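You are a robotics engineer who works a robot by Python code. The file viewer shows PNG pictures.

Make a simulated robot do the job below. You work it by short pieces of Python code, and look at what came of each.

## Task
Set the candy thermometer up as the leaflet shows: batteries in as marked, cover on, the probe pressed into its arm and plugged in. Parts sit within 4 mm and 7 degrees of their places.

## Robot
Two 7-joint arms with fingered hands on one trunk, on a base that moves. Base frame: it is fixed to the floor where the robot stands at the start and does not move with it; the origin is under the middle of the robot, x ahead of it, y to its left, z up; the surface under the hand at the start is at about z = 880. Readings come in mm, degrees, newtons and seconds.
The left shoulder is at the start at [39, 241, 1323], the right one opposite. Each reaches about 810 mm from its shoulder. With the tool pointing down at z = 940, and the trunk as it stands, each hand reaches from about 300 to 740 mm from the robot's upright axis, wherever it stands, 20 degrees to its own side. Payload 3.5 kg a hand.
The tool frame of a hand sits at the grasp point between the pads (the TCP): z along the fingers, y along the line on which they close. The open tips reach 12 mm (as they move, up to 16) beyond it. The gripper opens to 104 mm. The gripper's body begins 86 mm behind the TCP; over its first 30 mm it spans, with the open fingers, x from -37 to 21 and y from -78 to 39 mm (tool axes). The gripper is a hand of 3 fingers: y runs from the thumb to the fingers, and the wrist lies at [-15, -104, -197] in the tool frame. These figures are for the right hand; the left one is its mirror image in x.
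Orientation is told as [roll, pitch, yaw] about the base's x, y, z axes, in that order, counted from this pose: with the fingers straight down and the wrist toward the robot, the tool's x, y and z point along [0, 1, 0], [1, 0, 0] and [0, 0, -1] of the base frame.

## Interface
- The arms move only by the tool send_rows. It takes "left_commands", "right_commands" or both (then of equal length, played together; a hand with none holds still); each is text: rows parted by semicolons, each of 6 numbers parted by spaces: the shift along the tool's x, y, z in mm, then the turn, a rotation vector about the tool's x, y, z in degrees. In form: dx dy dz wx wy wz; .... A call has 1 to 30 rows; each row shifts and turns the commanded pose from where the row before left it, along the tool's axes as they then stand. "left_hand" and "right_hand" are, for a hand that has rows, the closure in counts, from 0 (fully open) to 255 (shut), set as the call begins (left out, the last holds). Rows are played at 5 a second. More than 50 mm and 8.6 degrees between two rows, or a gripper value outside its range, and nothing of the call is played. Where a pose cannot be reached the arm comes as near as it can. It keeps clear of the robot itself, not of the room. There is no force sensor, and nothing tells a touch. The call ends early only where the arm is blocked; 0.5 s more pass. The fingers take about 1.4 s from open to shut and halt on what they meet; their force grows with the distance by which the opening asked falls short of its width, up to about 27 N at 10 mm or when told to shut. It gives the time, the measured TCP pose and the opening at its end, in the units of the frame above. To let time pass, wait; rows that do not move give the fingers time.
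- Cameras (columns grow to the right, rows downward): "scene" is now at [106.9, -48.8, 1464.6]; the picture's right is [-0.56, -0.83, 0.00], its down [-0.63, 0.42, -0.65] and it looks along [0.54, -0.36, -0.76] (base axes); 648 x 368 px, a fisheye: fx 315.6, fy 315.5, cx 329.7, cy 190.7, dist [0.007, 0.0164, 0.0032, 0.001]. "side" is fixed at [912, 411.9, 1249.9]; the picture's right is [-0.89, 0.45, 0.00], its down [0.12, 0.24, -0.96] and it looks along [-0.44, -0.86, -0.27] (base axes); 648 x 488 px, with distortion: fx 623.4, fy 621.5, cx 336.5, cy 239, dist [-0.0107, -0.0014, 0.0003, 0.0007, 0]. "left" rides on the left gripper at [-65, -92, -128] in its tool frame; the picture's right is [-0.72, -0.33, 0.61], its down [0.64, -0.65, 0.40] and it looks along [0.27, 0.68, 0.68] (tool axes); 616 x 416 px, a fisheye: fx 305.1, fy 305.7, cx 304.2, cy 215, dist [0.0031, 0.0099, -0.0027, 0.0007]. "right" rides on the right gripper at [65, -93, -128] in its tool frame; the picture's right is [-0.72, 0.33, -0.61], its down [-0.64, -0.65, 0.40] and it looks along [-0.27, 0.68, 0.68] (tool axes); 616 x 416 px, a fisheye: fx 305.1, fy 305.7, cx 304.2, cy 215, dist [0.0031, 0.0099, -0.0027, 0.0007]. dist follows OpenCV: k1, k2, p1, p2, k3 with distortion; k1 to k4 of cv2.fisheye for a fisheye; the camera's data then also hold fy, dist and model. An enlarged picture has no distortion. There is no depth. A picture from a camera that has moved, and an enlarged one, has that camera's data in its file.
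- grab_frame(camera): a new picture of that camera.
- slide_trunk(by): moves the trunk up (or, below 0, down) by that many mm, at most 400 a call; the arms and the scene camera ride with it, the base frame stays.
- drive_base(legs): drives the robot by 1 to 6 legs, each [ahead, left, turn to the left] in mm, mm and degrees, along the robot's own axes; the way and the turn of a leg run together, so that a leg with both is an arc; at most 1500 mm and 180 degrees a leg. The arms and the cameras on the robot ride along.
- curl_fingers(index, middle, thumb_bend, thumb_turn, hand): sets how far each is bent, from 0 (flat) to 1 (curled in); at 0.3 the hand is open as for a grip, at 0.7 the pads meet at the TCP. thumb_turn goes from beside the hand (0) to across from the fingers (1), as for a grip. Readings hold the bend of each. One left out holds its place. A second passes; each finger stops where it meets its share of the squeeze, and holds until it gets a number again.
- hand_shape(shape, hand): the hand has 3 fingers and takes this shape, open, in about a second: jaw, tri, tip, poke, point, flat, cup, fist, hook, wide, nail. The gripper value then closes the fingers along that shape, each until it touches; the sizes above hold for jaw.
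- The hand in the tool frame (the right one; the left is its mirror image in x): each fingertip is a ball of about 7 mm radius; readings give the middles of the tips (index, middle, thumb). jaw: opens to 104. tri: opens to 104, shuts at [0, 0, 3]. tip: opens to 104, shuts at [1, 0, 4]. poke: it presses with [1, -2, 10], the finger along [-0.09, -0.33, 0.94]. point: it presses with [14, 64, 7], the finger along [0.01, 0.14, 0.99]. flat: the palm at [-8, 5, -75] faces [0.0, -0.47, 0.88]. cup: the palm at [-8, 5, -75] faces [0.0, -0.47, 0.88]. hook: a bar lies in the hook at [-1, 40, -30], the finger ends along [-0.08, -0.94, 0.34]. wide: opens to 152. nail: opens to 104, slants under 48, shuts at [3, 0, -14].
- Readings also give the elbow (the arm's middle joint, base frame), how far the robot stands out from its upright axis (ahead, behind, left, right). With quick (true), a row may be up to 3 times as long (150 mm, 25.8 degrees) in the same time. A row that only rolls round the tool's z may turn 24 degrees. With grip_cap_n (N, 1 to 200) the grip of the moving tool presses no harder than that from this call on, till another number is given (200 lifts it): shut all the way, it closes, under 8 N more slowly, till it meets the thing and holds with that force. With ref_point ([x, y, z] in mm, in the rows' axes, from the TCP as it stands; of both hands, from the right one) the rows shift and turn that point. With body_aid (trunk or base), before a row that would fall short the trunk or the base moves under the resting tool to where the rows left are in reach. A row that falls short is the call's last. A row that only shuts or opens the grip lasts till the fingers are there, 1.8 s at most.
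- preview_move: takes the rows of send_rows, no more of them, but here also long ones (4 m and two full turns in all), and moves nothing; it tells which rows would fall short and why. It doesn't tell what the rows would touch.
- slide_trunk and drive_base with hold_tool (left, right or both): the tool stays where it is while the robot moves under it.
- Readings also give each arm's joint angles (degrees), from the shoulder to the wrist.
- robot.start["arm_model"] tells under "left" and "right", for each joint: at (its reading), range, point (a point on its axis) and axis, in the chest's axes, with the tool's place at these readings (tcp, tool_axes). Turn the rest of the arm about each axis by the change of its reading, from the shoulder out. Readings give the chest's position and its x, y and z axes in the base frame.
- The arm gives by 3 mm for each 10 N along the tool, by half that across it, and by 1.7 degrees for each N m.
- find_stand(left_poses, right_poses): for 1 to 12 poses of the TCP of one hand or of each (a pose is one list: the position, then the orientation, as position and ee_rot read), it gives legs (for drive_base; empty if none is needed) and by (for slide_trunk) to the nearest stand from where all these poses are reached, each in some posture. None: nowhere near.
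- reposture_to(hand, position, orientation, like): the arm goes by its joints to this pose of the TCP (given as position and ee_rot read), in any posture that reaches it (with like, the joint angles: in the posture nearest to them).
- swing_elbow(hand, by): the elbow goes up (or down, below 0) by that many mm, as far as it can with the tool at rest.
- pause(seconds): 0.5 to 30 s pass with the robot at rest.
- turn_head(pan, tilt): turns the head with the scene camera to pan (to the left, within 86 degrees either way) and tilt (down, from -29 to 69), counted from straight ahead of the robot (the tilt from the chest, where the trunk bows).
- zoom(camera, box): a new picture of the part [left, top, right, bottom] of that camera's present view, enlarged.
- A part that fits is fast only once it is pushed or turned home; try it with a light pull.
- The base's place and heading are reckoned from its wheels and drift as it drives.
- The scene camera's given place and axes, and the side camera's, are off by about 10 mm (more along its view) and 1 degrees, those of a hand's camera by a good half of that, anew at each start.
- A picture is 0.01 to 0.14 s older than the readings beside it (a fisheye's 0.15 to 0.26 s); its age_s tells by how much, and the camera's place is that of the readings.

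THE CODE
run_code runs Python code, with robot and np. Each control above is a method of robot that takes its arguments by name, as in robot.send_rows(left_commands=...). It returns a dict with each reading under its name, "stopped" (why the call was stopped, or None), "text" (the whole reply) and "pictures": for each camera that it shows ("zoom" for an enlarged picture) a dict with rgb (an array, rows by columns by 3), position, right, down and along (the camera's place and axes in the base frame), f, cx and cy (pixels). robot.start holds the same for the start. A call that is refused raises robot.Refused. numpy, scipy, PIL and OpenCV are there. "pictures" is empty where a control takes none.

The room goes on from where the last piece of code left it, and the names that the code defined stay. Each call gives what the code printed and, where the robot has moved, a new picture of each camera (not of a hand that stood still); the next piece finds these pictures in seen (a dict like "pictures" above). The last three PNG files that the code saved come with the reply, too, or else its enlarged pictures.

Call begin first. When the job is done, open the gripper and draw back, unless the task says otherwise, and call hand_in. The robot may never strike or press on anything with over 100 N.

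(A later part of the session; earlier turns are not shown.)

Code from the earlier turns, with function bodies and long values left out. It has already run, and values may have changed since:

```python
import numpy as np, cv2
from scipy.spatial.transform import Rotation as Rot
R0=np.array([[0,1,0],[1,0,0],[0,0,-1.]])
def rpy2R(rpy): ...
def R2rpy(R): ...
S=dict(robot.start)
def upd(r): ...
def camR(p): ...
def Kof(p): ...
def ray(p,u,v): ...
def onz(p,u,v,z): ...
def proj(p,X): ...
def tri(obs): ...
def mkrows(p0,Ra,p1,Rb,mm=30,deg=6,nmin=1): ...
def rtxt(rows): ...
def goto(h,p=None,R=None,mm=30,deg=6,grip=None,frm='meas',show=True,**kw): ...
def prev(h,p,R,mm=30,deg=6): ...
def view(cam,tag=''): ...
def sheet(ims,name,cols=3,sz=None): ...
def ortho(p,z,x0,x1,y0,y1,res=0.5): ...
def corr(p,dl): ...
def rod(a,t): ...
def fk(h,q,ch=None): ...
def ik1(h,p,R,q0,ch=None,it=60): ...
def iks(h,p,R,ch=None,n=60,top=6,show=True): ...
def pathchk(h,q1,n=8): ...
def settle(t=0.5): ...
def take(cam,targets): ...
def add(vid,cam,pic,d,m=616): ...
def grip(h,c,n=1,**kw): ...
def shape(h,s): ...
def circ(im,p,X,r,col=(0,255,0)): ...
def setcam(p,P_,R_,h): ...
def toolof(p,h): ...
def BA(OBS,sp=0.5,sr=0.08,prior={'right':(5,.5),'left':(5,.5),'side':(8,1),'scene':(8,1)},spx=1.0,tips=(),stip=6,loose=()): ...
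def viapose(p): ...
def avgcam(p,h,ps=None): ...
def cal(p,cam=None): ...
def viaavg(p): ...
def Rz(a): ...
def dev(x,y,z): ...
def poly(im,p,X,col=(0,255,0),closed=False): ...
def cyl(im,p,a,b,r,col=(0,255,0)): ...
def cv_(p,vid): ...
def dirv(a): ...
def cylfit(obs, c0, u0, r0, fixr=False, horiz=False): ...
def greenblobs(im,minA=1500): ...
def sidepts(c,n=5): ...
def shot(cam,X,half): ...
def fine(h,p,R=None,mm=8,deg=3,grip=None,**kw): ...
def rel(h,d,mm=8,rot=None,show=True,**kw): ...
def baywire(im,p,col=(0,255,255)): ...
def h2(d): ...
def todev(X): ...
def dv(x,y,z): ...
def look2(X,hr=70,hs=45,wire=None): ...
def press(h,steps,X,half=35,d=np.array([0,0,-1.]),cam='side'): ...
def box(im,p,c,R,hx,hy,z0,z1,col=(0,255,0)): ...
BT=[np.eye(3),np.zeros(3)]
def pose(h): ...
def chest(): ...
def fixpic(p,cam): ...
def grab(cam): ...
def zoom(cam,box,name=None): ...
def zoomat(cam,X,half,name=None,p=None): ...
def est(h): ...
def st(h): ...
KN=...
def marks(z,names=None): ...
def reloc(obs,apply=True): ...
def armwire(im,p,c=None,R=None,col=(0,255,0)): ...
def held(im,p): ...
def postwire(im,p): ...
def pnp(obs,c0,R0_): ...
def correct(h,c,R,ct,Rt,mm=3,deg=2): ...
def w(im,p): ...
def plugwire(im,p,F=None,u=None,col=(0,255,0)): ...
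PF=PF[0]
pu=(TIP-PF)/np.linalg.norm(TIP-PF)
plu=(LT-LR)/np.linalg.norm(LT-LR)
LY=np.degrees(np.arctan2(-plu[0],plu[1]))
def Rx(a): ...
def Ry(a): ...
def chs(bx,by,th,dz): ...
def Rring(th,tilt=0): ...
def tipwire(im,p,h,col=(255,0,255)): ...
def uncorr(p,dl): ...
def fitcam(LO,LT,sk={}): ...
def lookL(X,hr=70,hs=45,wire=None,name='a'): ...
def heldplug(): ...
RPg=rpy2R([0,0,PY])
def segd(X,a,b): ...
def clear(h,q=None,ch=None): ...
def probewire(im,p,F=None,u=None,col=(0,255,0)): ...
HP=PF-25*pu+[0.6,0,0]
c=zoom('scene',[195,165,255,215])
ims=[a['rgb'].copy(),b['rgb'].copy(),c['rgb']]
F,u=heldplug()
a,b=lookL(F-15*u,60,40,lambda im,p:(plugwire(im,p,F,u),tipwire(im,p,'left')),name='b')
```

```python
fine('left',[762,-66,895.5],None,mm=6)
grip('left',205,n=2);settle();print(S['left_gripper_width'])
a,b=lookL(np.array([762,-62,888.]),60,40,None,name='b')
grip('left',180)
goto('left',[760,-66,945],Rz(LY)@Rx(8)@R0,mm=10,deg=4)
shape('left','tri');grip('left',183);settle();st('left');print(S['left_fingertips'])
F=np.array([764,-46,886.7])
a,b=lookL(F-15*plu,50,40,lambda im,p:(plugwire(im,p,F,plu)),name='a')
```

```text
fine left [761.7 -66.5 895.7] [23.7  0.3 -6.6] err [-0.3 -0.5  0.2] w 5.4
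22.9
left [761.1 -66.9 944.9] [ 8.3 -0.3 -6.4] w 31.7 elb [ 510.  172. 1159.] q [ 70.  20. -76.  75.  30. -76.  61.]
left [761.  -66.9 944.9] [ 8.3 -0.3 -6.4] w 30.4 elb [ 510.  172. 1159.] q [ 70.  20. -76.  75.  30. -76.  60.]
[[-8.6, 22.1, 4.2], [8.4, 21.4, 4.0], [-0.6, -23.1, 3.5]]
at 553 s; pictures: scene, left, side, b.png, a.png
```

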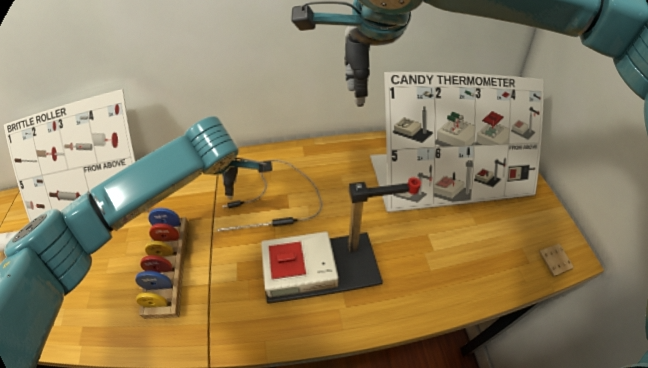

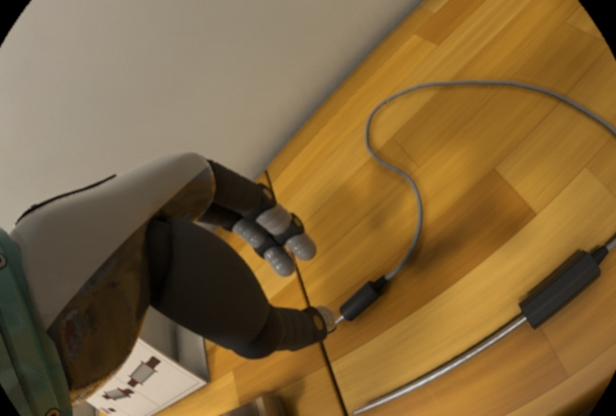

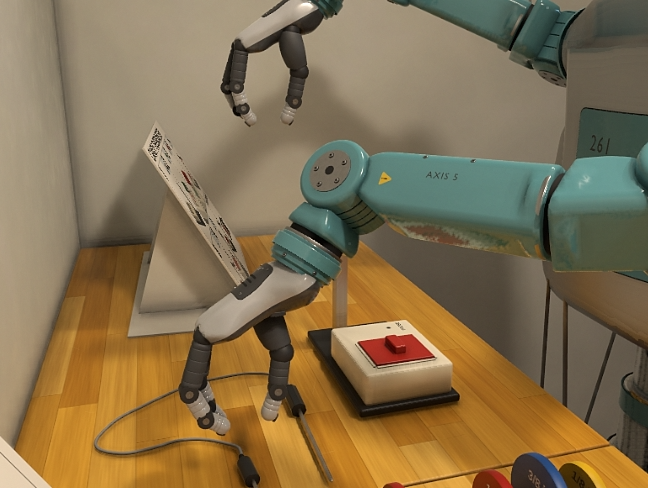

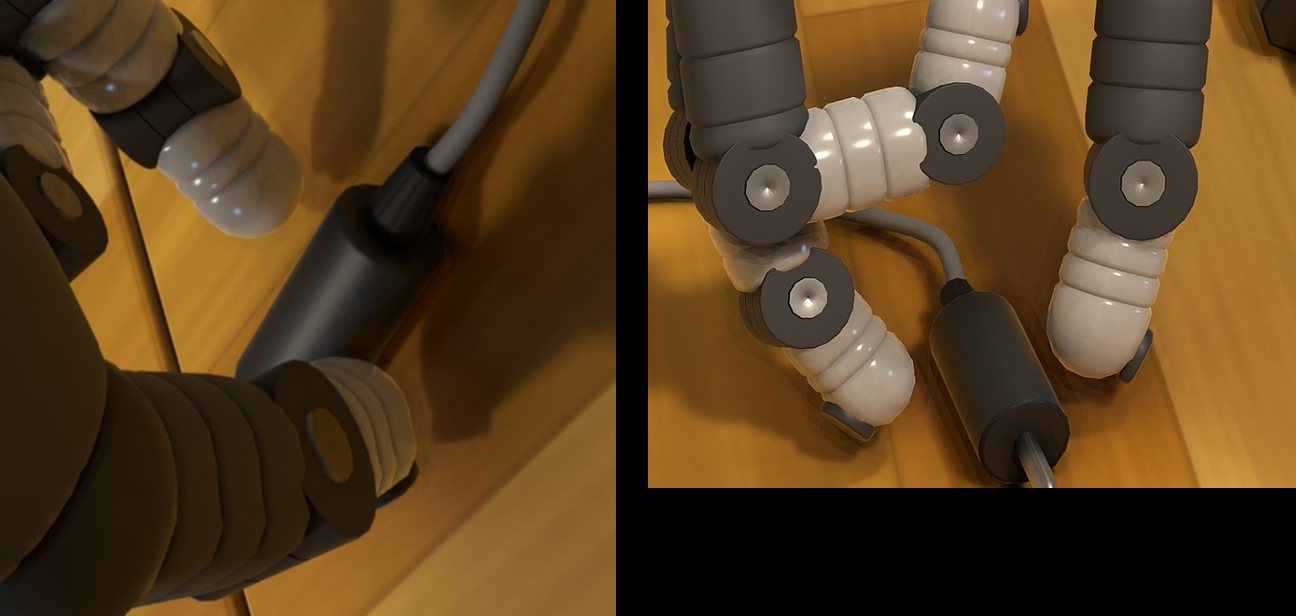

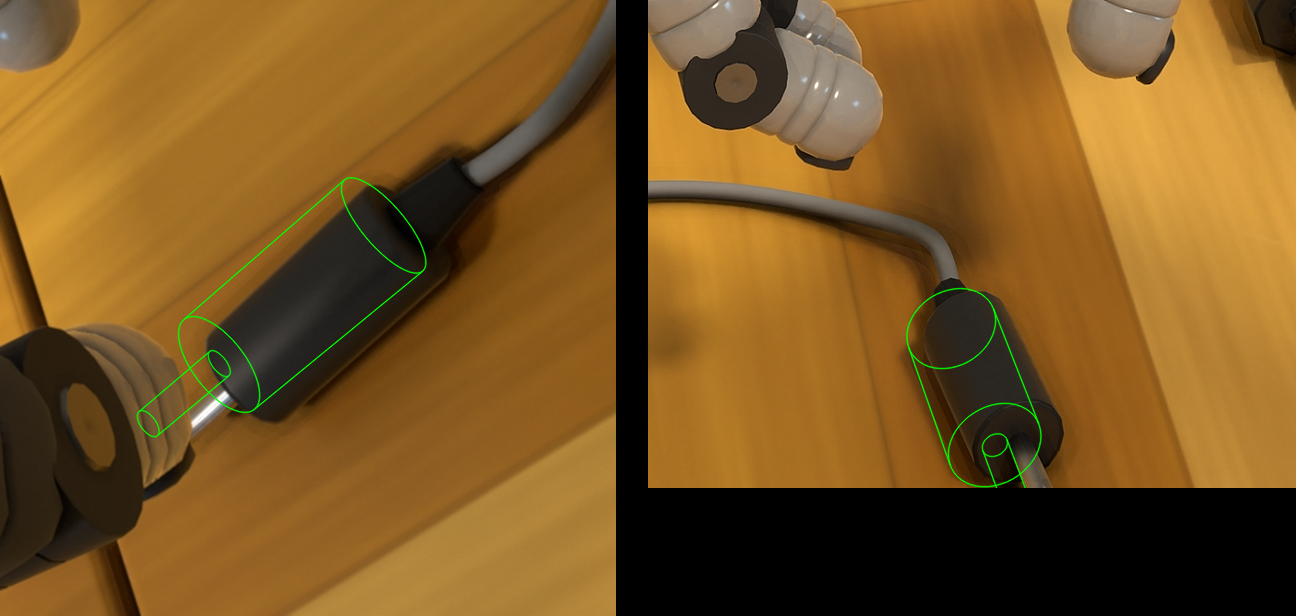

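```python
c,u,r,res=cylfit([(a,215,330),(a,280,266),(a,350,200),(a,290,410),(a,370,340),(a,435,283),(b,277,350),(b,302,405),(b,364,315),(b,407,410)],F-15*plu,plu,6.5)
print(c,u,r,res,np.degrees(np.arctan2(-u[0],u[1])))
def along_axis(p,uu,vv,c,u):
    o,d=ray(p,uu,vv);A=np.c_[u,-d];t=np.linalg.lstsq(A,o-c,rcond=None)[0];return t[0]
print(along_axis(b,371,443,c,u),along_axis(a,408,232,c,u),along_axis(a,245,380,c,u))
plu=u.copy();plu[2]=0;plu/=np.linalg.norm(plu);LY=np.degrees(np.arctan2(-plu[0],plu[1]))
PLF=c+along_axis(a,245,380,c,u)*u
def plugwire(im,p,F=None,u=None,col=(0,255,0)):
    F=PLF if F is None else F;u=plu if u is None else u
    cyl(im,p,F,F-30*u,6.6,col);cyl(im,p,F,F+14*u,1.75,col)
ims=[a['rgb'].copy(),b['rgb'].copy()];plugwire(ims[0],a);plugwire(ims[1],b);sheet(ims,'a',2);print(PLF)
```

```text
[759.4 -60.6 886.4] [ 0.1  1.  -0. ] 6.811138177400127 [-0.2  0.  -0.  -0.2 -0.1  0.1  0.2  0.   0.2  0. ] -4.150015288472368
15.26226233180579 -17.138964384890205 12.924418343050943
[760.4 -47.7 886.2]
at 553 s; pictures: a.png
```

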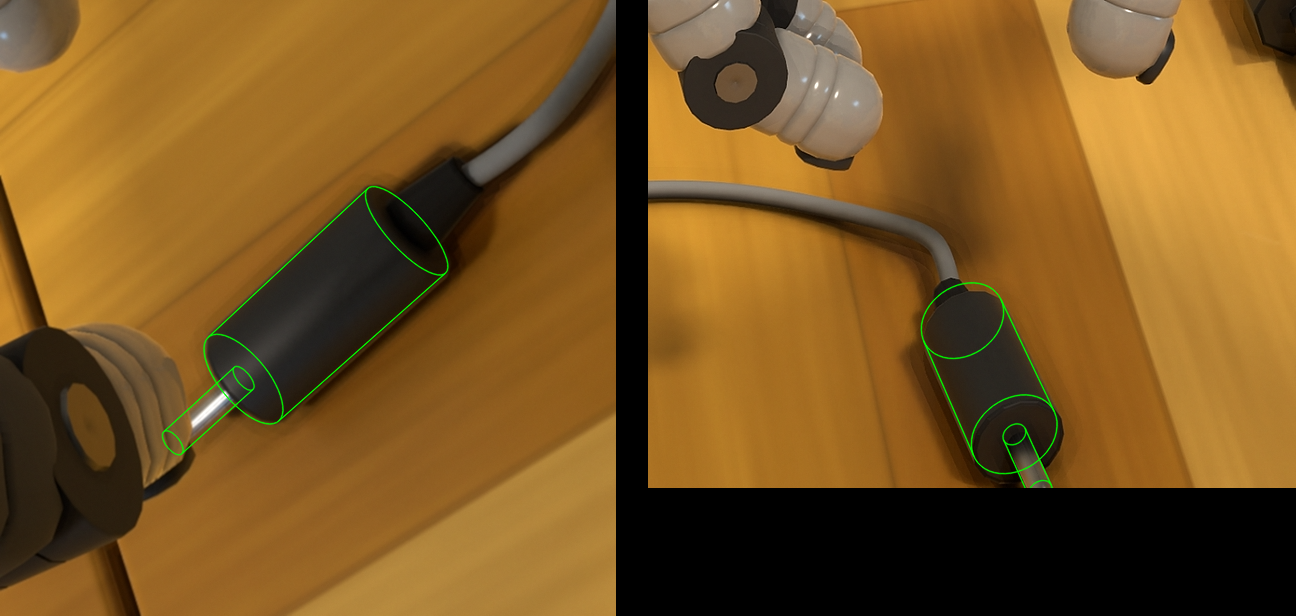

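```python
RLg=Rz(LY)@Rx(6)@R0
GP=PLF-17*plu;GP[2]=888.5;GP=GP-3.7*RLg[:,2];print(GP)
fine('left',GP+[0,0,18],RLg,mm=10)
fine('left',GP+[0,0,0.3],RLg,mm=5);print(S['left_fingertips'])
a,b=lookL(GP+[0,0,-3],60,40,lambda im,p:(plugwire(im,p),tipwire(im,p,'left')))
```

```text
[759.1 -65.  892.2]
fine left [759.1 -64.9 909.9] [ 5.8  0.1 -4. ] err [-0.   0.2 -0.3] w 30.4
fine left [758.1 -65.4 893.8] [ 5.9  0.  -4. ] err [-1.  -0.4  1.3] w 30.4
[[-8.6, 22.1, 4.2], [8.4, 21.4, 4.0], [-0.6, -23.1, 3.5]]
at 557 s; pictures: scene, left, side, a.png
```

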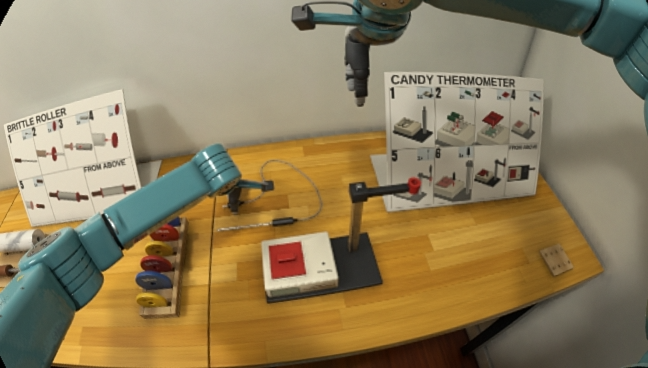

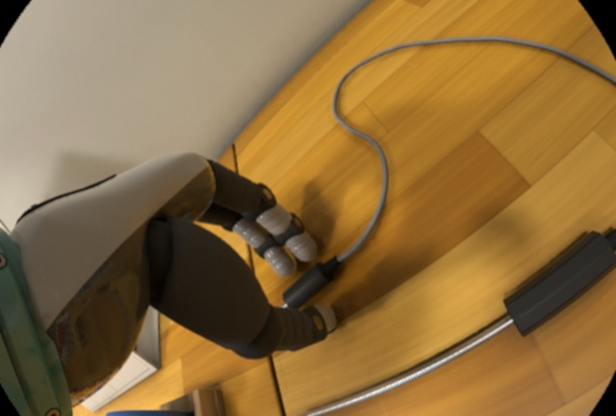

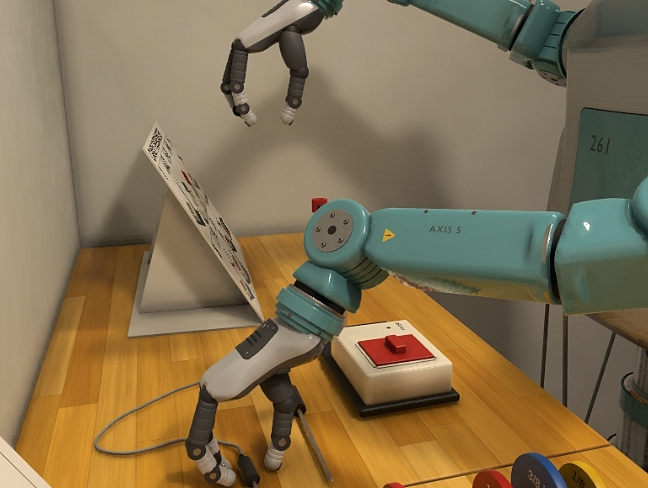

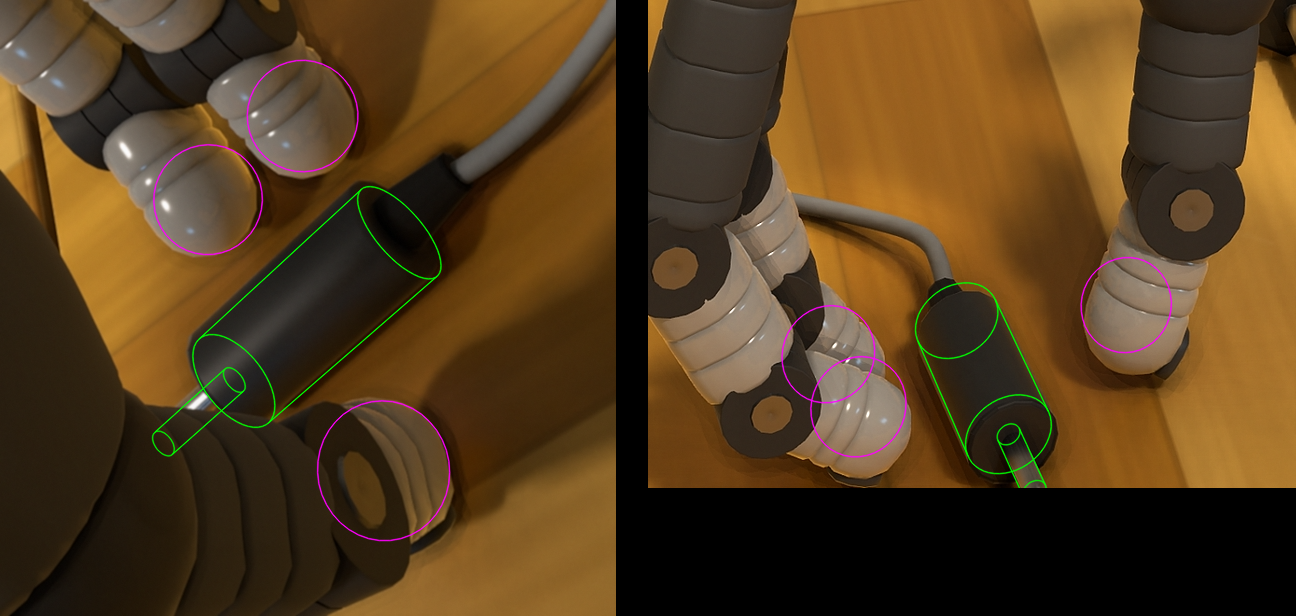

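```python
rel('left',[1.0,0,-0.6])
grip('left',255,grip_cap_n=8);settle();print(S['left_fingertips'],S['left_gripper_width'],est('left')[0])
P_,R_=est('left');PLt=R_.T@(PLF-P_);plut=R_.T@plu;print(PLt,plut)
ims=[]
def two():
    F,u=heldplug();a=shot('left',F-15*u,50);b=shot('side',F-10*u,35)
    out=[a['rgb'].copy(),b['rgb'].copy()]
    for im,p in zip(out,(a,b)):plugwire(im,p,F,u)
    print(S['left_fingertips'],S['left_gripper_width']);return out
rel('left',[0,-4,20],mm=6);ims+=two()
settle(5);ims+=two()
sheet(ims,'a',2)
```

```text
rel left [759.7 -65.6 892.4] [ 5.8  0.1 -4. ] w 30.4
[[-9.2, 11.6, 3.8], [8.6, 11.6, 2.8], [-0.6, -13.2, 2.8]] 10.1 [759.7 -65.5 892.5]
[17.  -0.6  8.1] [1.  0.  0.1]
rel left [759.9 -69.  912.2] [ 5.9  0.  -4. ] w 10.0
[[-9.2, 11.6, 3.8], [8.6, 11.6, 2.8], [-0.6, -13.2, 2.8]] 10.0
[[-9.1, 10.0, 3.9], [8.6, 11.6, 2.8], [-0.6, -13.2, 2.8]] 7.9
at 566 s; pictures: scene, left, side, a.png
```

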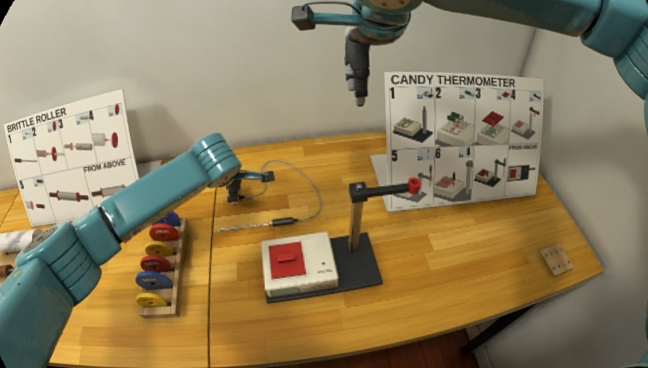

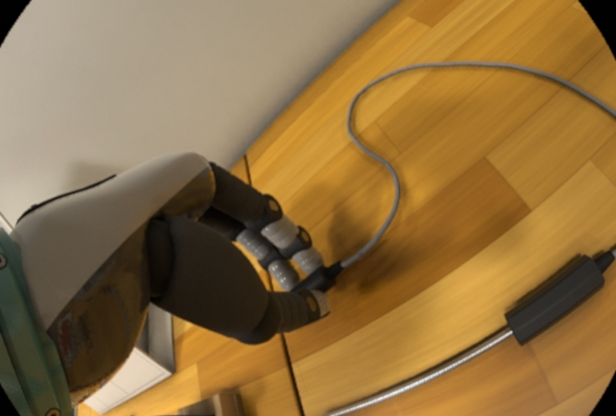

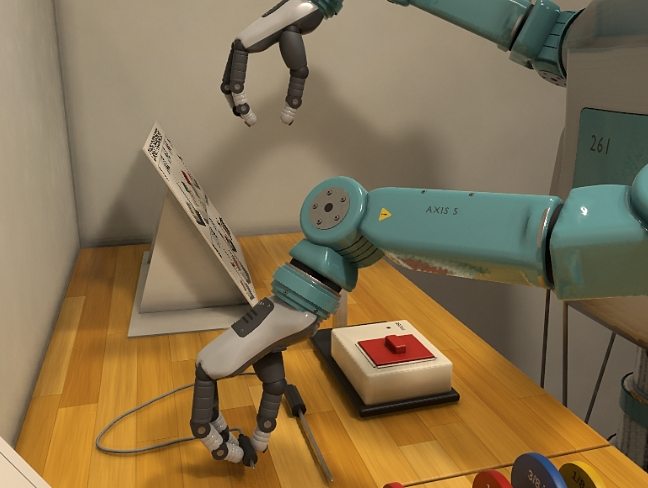

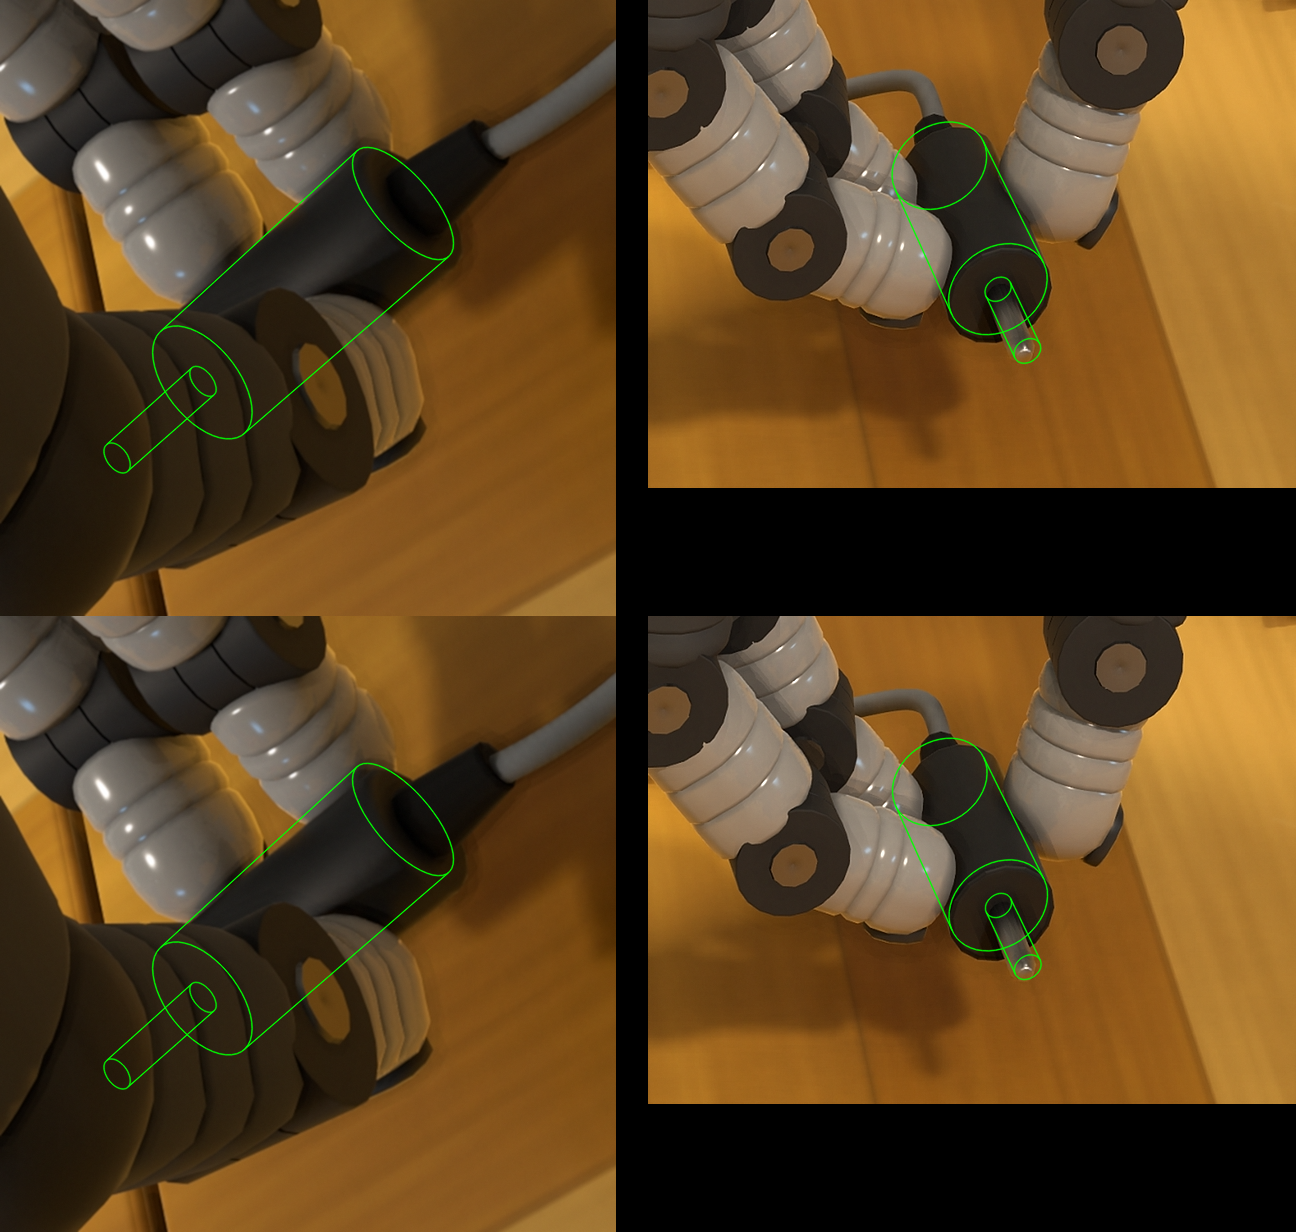

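```python
ims=[]
settle(7);ims+=two()
settle(8);ims+=two()
sheet(ims,'a',2)
```

```text
[[-9.1, 10.0, 3.9], [8.4, 10.5, 4.5], [-0.7, -13.4, 2.5]] 8.7
[[-9.1, 10.0, 3.9], [9.6, 10.8, 4.0], [-0.4, -13.7, 2.6]] 8.8
at 581 s; pictures: scene, side, a.png
```

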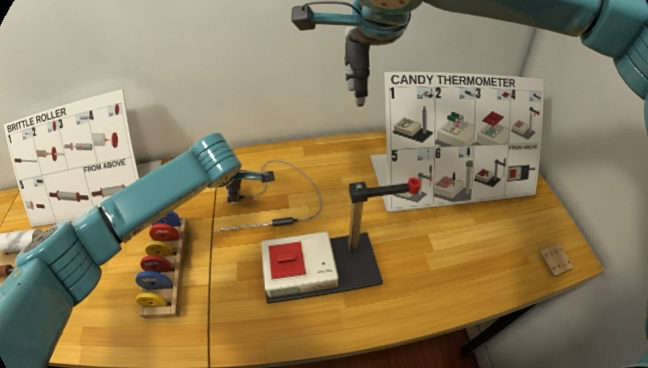

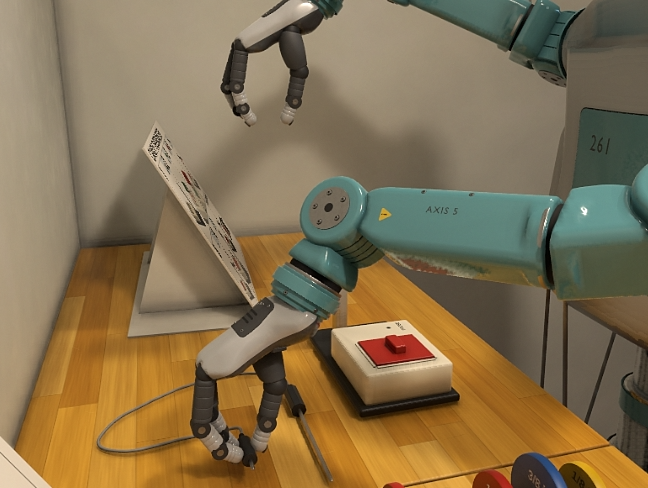

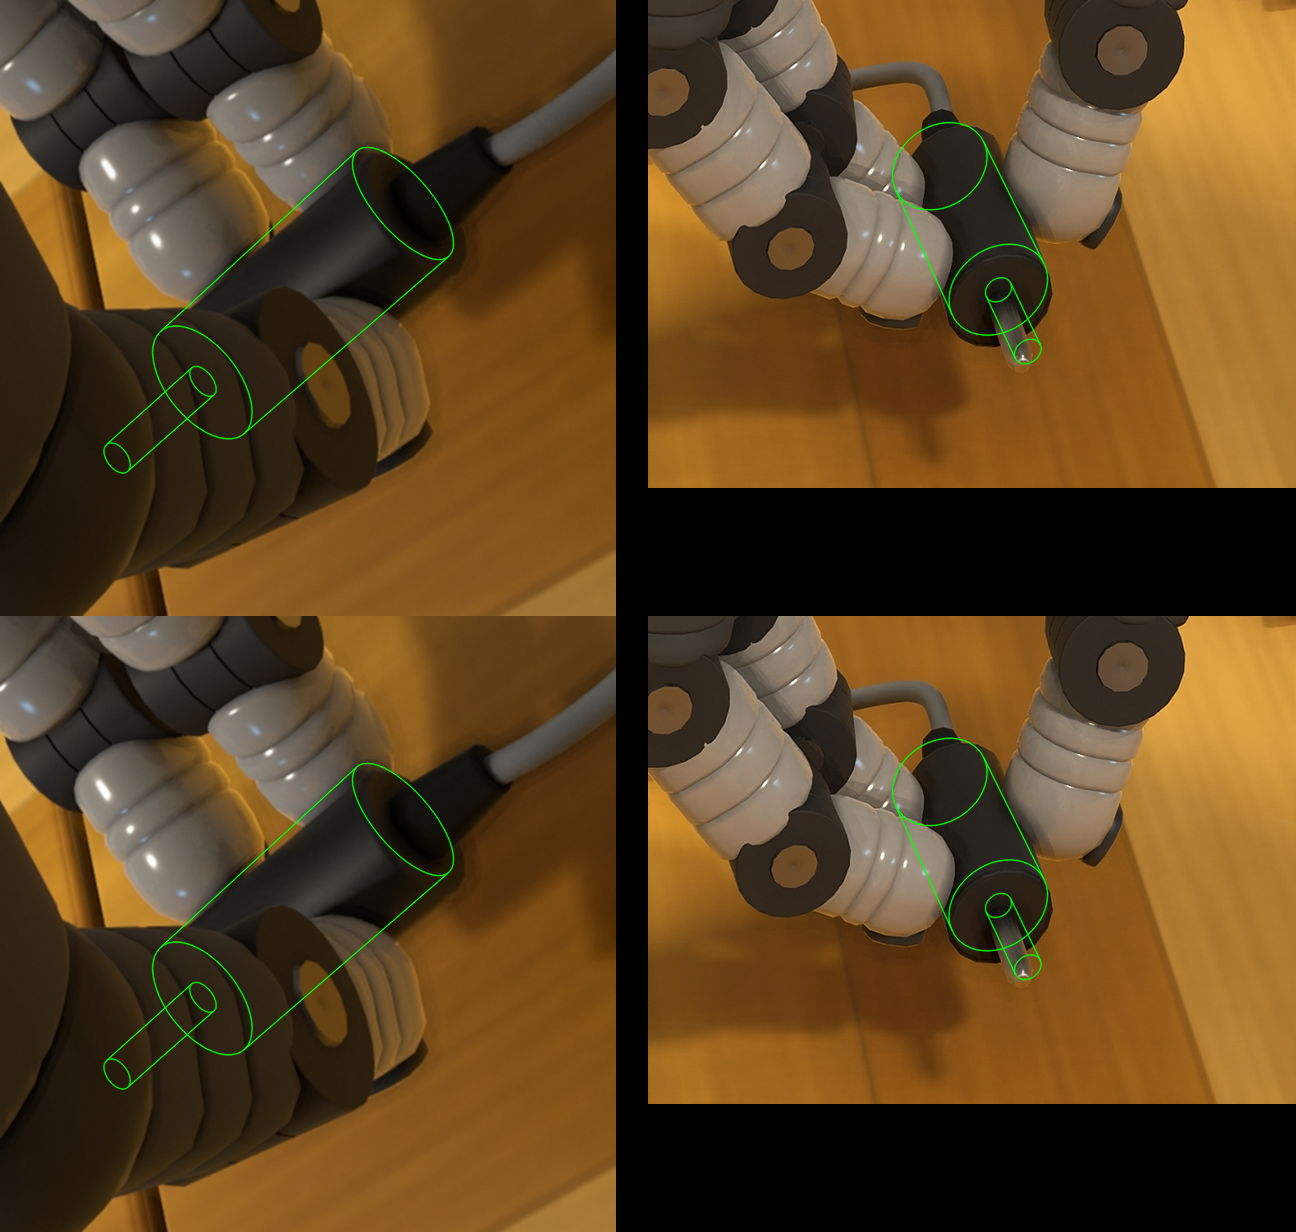

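```python
goto('left',[768,-25,1005],Rz(LY)@Rx(-30)@R0,mm=14,deg=5)
goto('right',HP+[-15,-30,230],RPg,mm=35,deg=6);print(clear('right'))
goto('right',HP+[0,-1,60],RPg,mm=30);print(clear('right'))
if S['right_elbow'][2]<1250: upd(robot.swing_elbow(hand='right',by=1265-S['right_elbow'][2]))
fine('right',HP+[0.5,-1,16],RPg,mm=12);st('right');print(clear('right'),S['left_gripper_width'])
a,b=look2(HP+[0,0,3],70,50,lambda im,p:(probewire(im,p),tipwire(im,p,'right')))
```

```text
left [ 769.3  -25.4 1004.4] [-30.1  -0.2  -4.4] w 8.8 elb [ 470.  292. 1149.] q [ 61.  42. -58.  88.  54. -51.  59.]
right [ 655.2 -187.4 1123.7] [  0.    0.4 -10. ] w 27.5 elb [ 408. -419. 1364.] q [ 114.   14. -105.   93.   71.  -72.   83.]
259
right [ 674.7 -160.5  954. ] [ 0.  -0.1 -9.4] w 27.5 elb [ 434. -374. 1267.] q [  96.    4. -116.   81.   54.  -60.   93.]
121
fine right [ 672.  -160.5  909.1] [-0.  -0.2 -9.5] err [ 0.2 -0.4  0.1] w 27.5
right [ 672.6 -160.4  908.3] [ 0.  -0.2 -9.5] w 27.5 elb [ 431. -364. 1232.] q [  90.    2. -117.   77.   49.  -58.   95.]
90 8.8
at 588 s; pictures: scene, right, left, side, a.png
```

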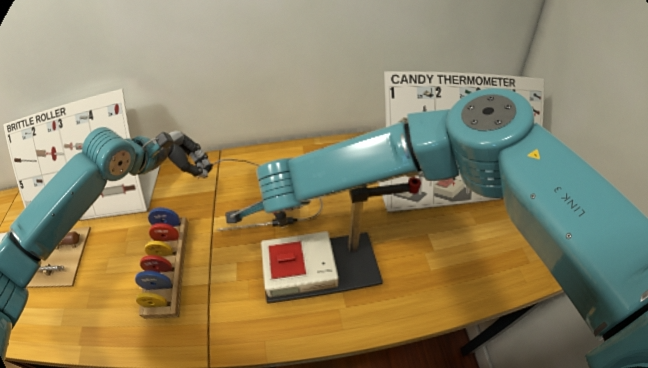

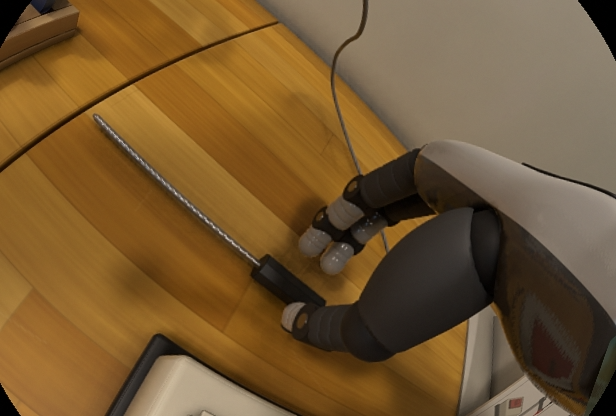

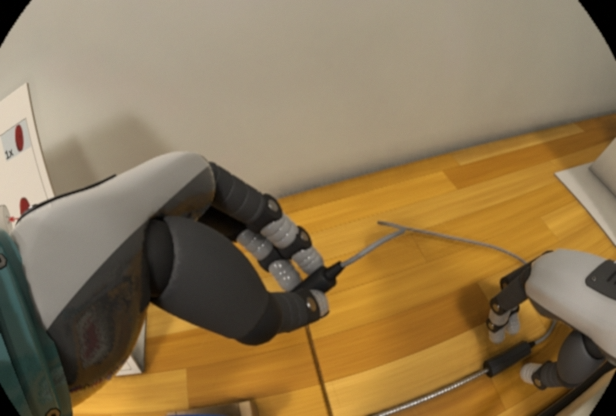

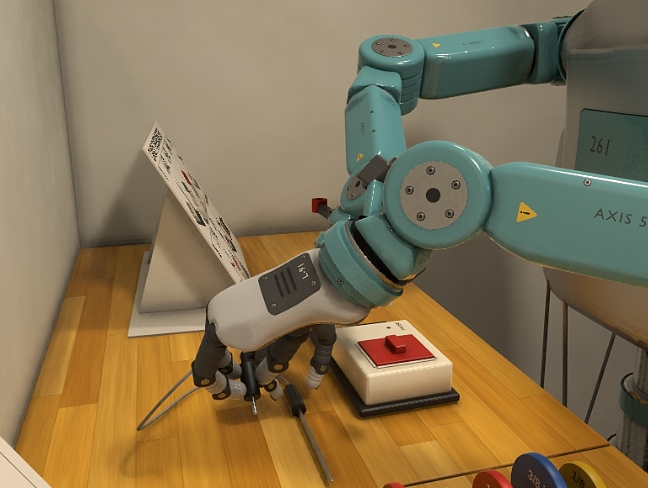

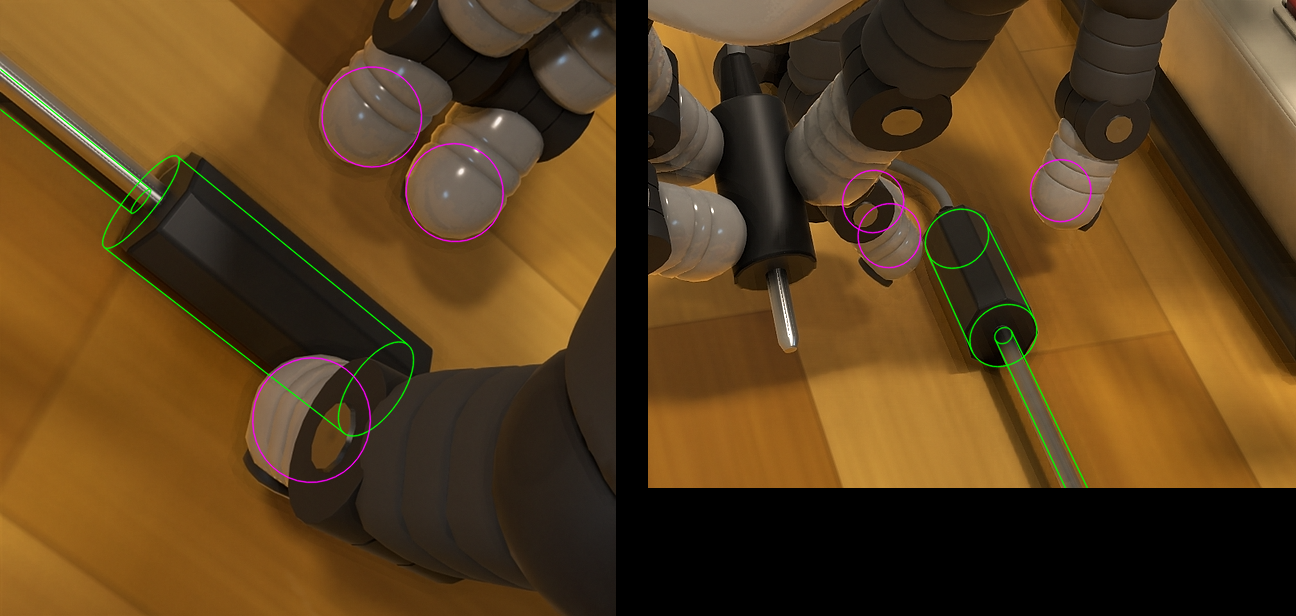

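```python
fine('right',HP+[0.7,-1.5,-0.5],RPg,mm=6);print(clear('right'))
grip('right',255,grip_cap_n=12);settle();print(S['right_fingertips'],S['right_gripper_width'])
P_,R_=est('right');PFt=R_.T@(PF-2*pu-P_);put=R_.T@pu;print(PFt,put)
def heldprobe():
    P_,R_=est('right');return P_+R_@PFt,R_@put
rel('right',[0,0,28],mm=7);print(S['right_fingertips'],S['left_gripper_width'])
F,u=heldprobe()
a=shot('right',F-10*u,70);b=shot('side',F+30*u,60);c=shot('right',F+124*u,50);d=shot('left',F+60*u,110)
ims=[]
for z in(a,b,c,d):
    im=z['rgb'].copy();probewire(im,z,F,u);ims.append(im)
sheet(ims,'a',2)
```

```text
fine right [ 671.7 -161.   892. ] [ -0.   -0.2 -10. ] err [-0.3 -0.4 -0.5] w 27.5
80
[[9.3, 11.6, 3.9], [-8.8, 11.7, 3.1], [0.0, -14.6, 2.8]] 13.2
[24.8 -1.4  5.4] [ 1. -0. -0.]
rel right [ 672.4 -159.5  920.8] [  0.   -0.2 -10. ] w 13.2
[[9.3, 11.6, 3.9], [-8.8, 11.7, 3.1], [0.0, -14.6, 2.8]] 8.8
at 593 s; pictures: scene, right, side, a.png
```

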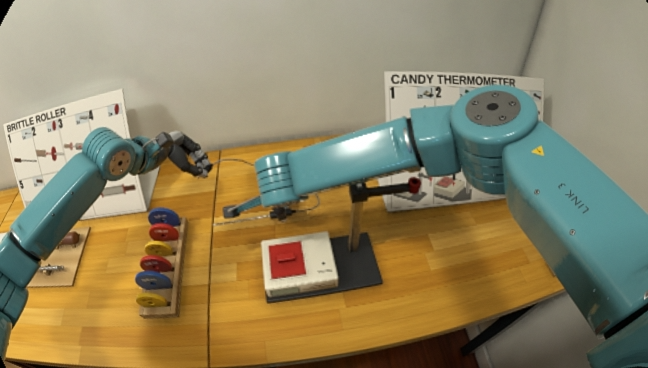

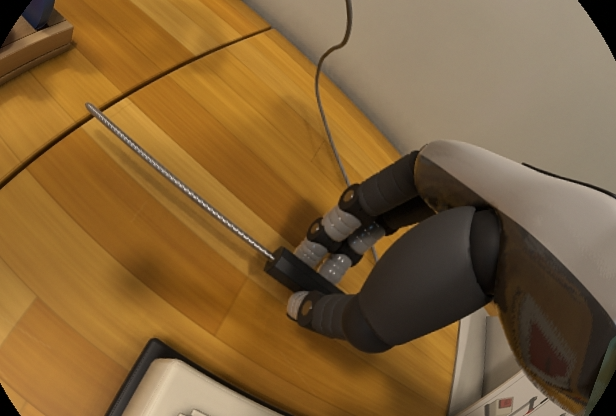

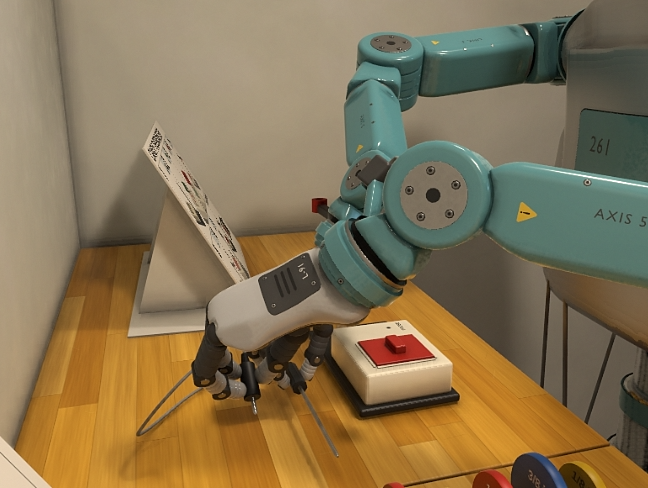

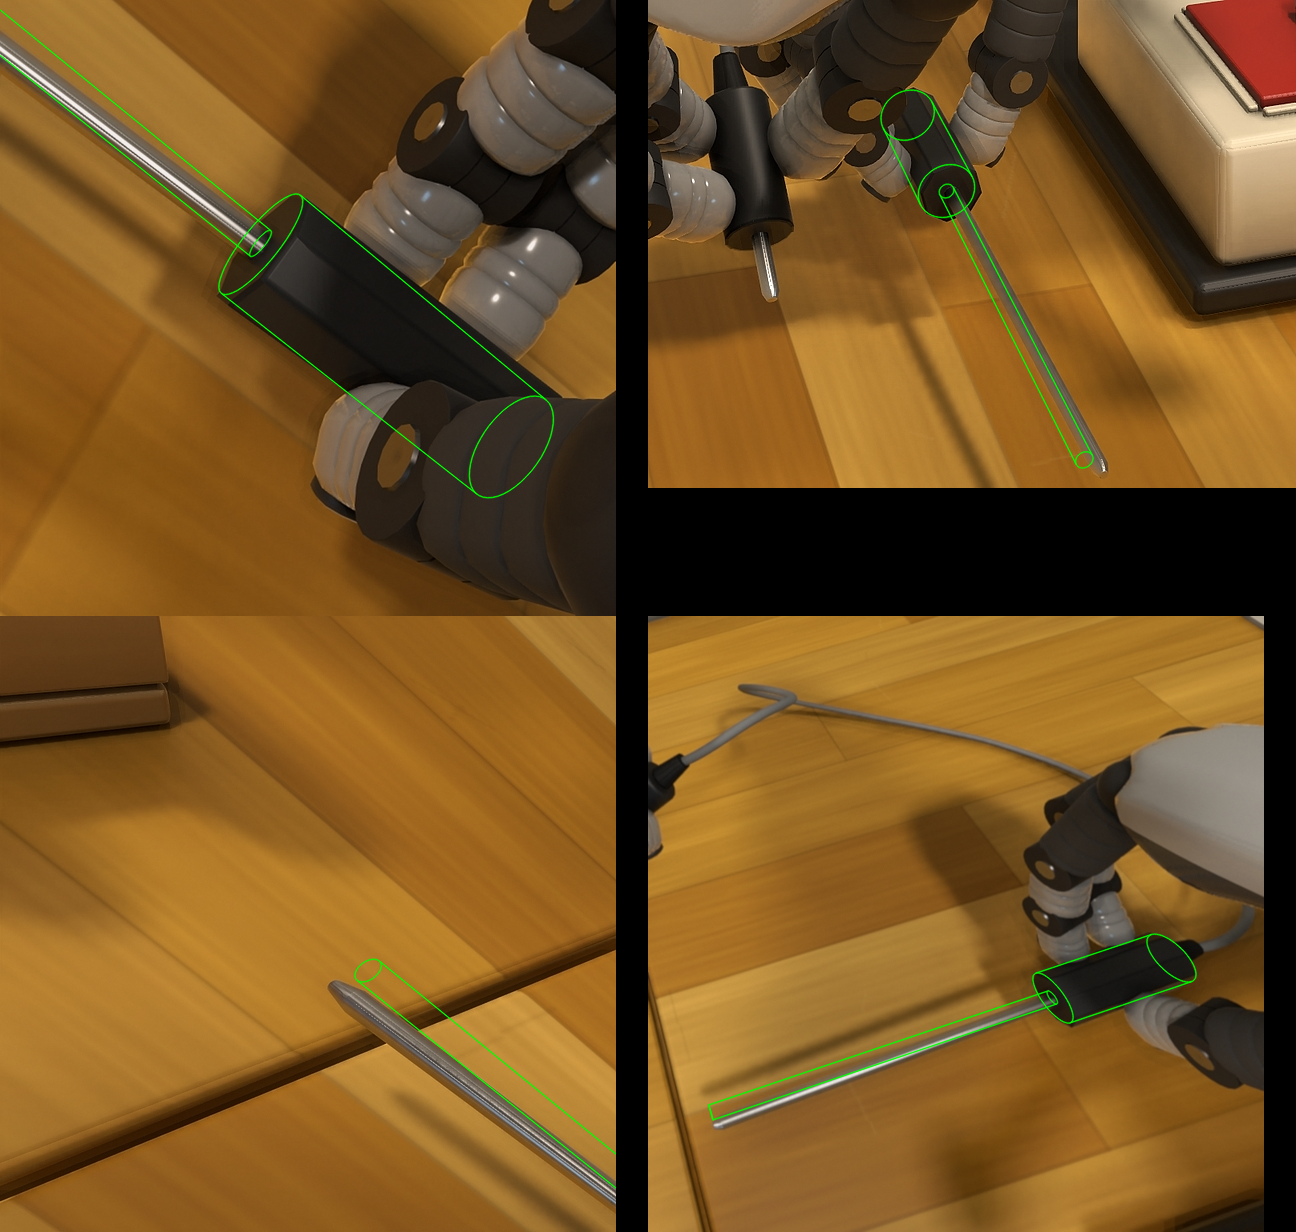

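```python
X,e=tri([(b,457,475),(c,329,367),(d,64,510)]);P_,R_=est('right');PTt=R_.T@(X-P_);print(X,e,PTt)
put=(PTt-PFt)/np.linalg.norm(PTt-PFt);print(put*100,np.linalg.norm(PTt-PFt))
HS=np.array([[0,0,0,13],[0,20,-40,22],[0,-35,-50,16],[-8,-10,-90,40],[-12,-55,-130,42],[-15,-85,-165,45],[-15,-104,-197,55],[65,-93,-128,25]],float)
def hsph(h,p,R,probe=False):
    A=HS.copy()
    if h=='left':A[:,0]*=-1
    if probe:A=np.r_[A,[list(PFt+k*(PTt-PFt))+[3] for k in np.linspace(0,1,9)]]
    return np.c_[p+A[:,:3]@R.T,A[:,3]]
ENV=np.array([list(KN['post']-[0,0,k])+[18 if k<30 else 10] for k in range(14,190,15)]+[list((KN['post']-[0,0,16])*(1-k)+(KN['ring']-[0,0,9])*k)+[10 if k<1 else 14] for k in np.linspace(0.2,1,5)])
lf=[np.array([617,-392,880.])*(1-k)+np.array([769,-415,1144.])*k+j*np.array([-0.17,-0.98,0]) for k in np.linspace(0,1,10) for j in range(0,300,30)]
ENV=np.r_[ENV,[list(x)+[8] for x in lf]]
def mind(A,B):
    D=np.linalg.norm(A[:,None,:3]-B[None,:,:3],axis=2)-A[:,3:4]-B[:,3][None];i=np.unravel_index(D.argmin(),D.shape);return round(D.min()),int(i[0]),int(i[1])
def interp(p0,R0_,p1,R1,k):
    return p0+(np.array(p1)-p0)*k,R0_@Rot.from_rotvec(Rot.from_matrix(R0_.T@R1).as_rotvec()*k).as_matrix()
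def simpath(W,probe=True,n=4):
    cur={h:pose(h) for h in('left','right')};q={h:np.array(S[h+'_joint angles'],float) for h in cur}
    for w in W:
        for k in np.linspace(0,1,n+1)[1:]:
            ps={h:interp(*cur[h],*w[h],k) if h in w else cur[h] for h in cur}
            A=hsph('right',*ps['right'],probe);B=hsph('left',*ps['left'])
            cab=np.linalg.norm(ps['right'][0]-50*ps['right'][1][:,0]-(ps['left'][0]-45*ps['left'][1][:,0]))+45
            s=''
            for h in cur:
                qq=ik1(h,ps[h][0],ps[h][1],q[h])
                if qq is not None:q[h]=qq
                s+=' %s %s elb%s'%(h[0],None if qq is None else np.round(qq).astype(int).tolist(),np.round(fk(h,q[h])[2][3]).astype(int).tolist())
            print('%.2f'%k,'RL',mind(A,B),'Renv',mind(A,ENV),'Lenv',mind(B,ENV)[0],'cab %d'%cab,s)
        cur={h:(np.array(w[h][0],float),w[h][1]) if h in w else cur[h] for h in cur}
def RL(yaw,roll): return Rz(yaw)@Rx(roll)@R0
W=[{'right':(np.array([665,-200,1060.]),rpy2R([0,0,5]))},
   {'right':(np.array([640,-250,1190.]),rpy2R([-15,0,45])),'left':(np.array([745,-50,1050.]),RL(-4,-40))},
   {'right':(np.array([620,-300,1240.]),rpy2R([-55,0,95])),'left':(np.array([680,-90,1100.]),RL(0,-55))},
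   {'right':(np.array([585,-340,1245.]),Rring(30)),'left':(np.array([605,-125,1110.]),RL(10,-65))}]
simpath(W)
```

```text
[692.9  -9.9 912.5] [0.7, 0.5, 0.9] [150.9  -5.9   8.3]
[99.9 -3.5  2.2] 126.18442302129448
0.25 RL (89, 16, 0) Renv (53, 5, 0) Lenv 257 cab 244  l [60, 42, -58, 88, 54, -51, 59] elb[473, 290, 1149] r [95, 7, -114, 84, 52, -59, 90] elb[427, -390, 1263]
0.50 RL (79, 16, 2) Renv (56, 4, 0) Lenv 257 cab 242  l [60, 42, -58, 88, 54, -51, 59] elb[473, 290, 1149] r [100, 11, -113, 88, 56, -59, 85] elb[422, -410, 1287]
0.75 RL (75, 16, 2) Renv (69, 4, 0) Lenv 257 cab 247  l [60, 42, -58, 88, 54, -51, 59] elb[473, 290, 1149] r [104, 15, -111, 92, 60, -57, 78] elb[413, -427, 1309]
1.00 RL (79, 16, 7) Renv (78, 2, 0) Lenv 257 cab 257  l [60, 42, -58, 88, 54, -51, 59] elb[473, 290, 1149] r [108, 18, -110, 94, 66, -56, 71] elb[403, -443, 1328]
0.25 RL (89, 16, 7) Renv (83, 2, 0) Lenv 258 cab 263  l [60, 42, -57, 90, 55, -51, 61] elb[471, 293, 1149] r [112, 22, -109, 97, 70, -54, 58] elb[389, -460, 1348]
0.50 RL (108, 16, 7) Renv (94, 0, 0) Lenv 259 cab 271  l [60, 43, -56, 92, 55, -50, 62] elb[470, 297, 1149] r [115, 26, -108, 99, 76, -52, 43] elb[374, -476, 1364]
0.75 RL (133, 16, 7) Renv (103, 9, 0) Lenv 261 cab 280  l [59, 43, -55, 94, 56, -50, 64] elb[468, 299, 1149] r [119, 29, -106, 99, 84, -52, 26] elb[360, -489, 1376]
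1.00 RL (163, 16, 7) Renv (107, 12, 0) Lenv 260 cab 289  l [59, 44, -54, 96, 56, -50, 66] elb[466, 302, 1149] r [121, 32, -104, 99, 92, -53, 9] elb[347, -500, 1385]
0.25 RL (181, 1, 7) Renv (85, 14, 0) Lenv 242 cab 285  l [57, 45, -52, 101, 54, -49, 72] elb[460, 308, 1144] r [121, 39, -103, 106, 88, -47, -3] elb[324, -527, 1377]
0.50 RL (191, 1, 7) Renv (59, 16, 0) Lenv 224 cab 282  l [54, 46, -51, 106, 50, -49, 79] elb[454, 312, 1139] r [120, 46, -101, 111, 88, -41, -20] elb[301, -552, 1364]
0.75 RL (203, 1, 7) Renv (39, 16, 0) Lenv 208 cab 280  l [52, 46, -49, 111, 47, -49, 85] elb[449, 314, 1133] r [117, 52, -99, 113, 95, -36, -44] elb[277, -572, 1347]
1.00 RL (216, 1, 7) Renv (41, 16, 13) Lenv 192 cab 279  l [50, 46, -47, 116, 43, -49, 91] elb[443, 315, 1125] r [112, 58, -93, 113, 109, -34, -74] elb[258, -588, 1325]
0.25 RL (223, 1, 7) Renv (32, 16, 14) Lenv 175 cab 281  l [46, 44, -46, 121, 35, -51, 99] elb[435, 312, 1111] r [103, 64, -87, 114, 121, -30, -96] elb[235, -601, 1296]
0.50 RL (216, 13, 0) Renv (31, 16, 14) Lenv 159 cab 283  l [42, 42, -45, 126, 27, -55, 105] elb[426, 306, 1096] r [90, 68, -76, 114, 137, -31, -123] elb[217, -608, 1267]
0.75 RL (208, 14, 0) Renv (38, 16, 14) Lenv 144 cab 286  l [38, 40, -44, 130, 19, -58, 110] elb[417, 297, 1079] r [77, 69, -66, 111, 153, -36, -149] elb[205, -610, 1242]
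1.00 RL (200, 15, 0) Renv (49, 16, 14) Lenv 130 cab 289  l [34, 37, -45, 134, 11, -62, 115] elb[407, 285, 1061] r [67, 69, -58, 106, 164, -45, -168] elb[200, -608, 1223]
at 593 s; pictures: none, as the robot has not moved
```

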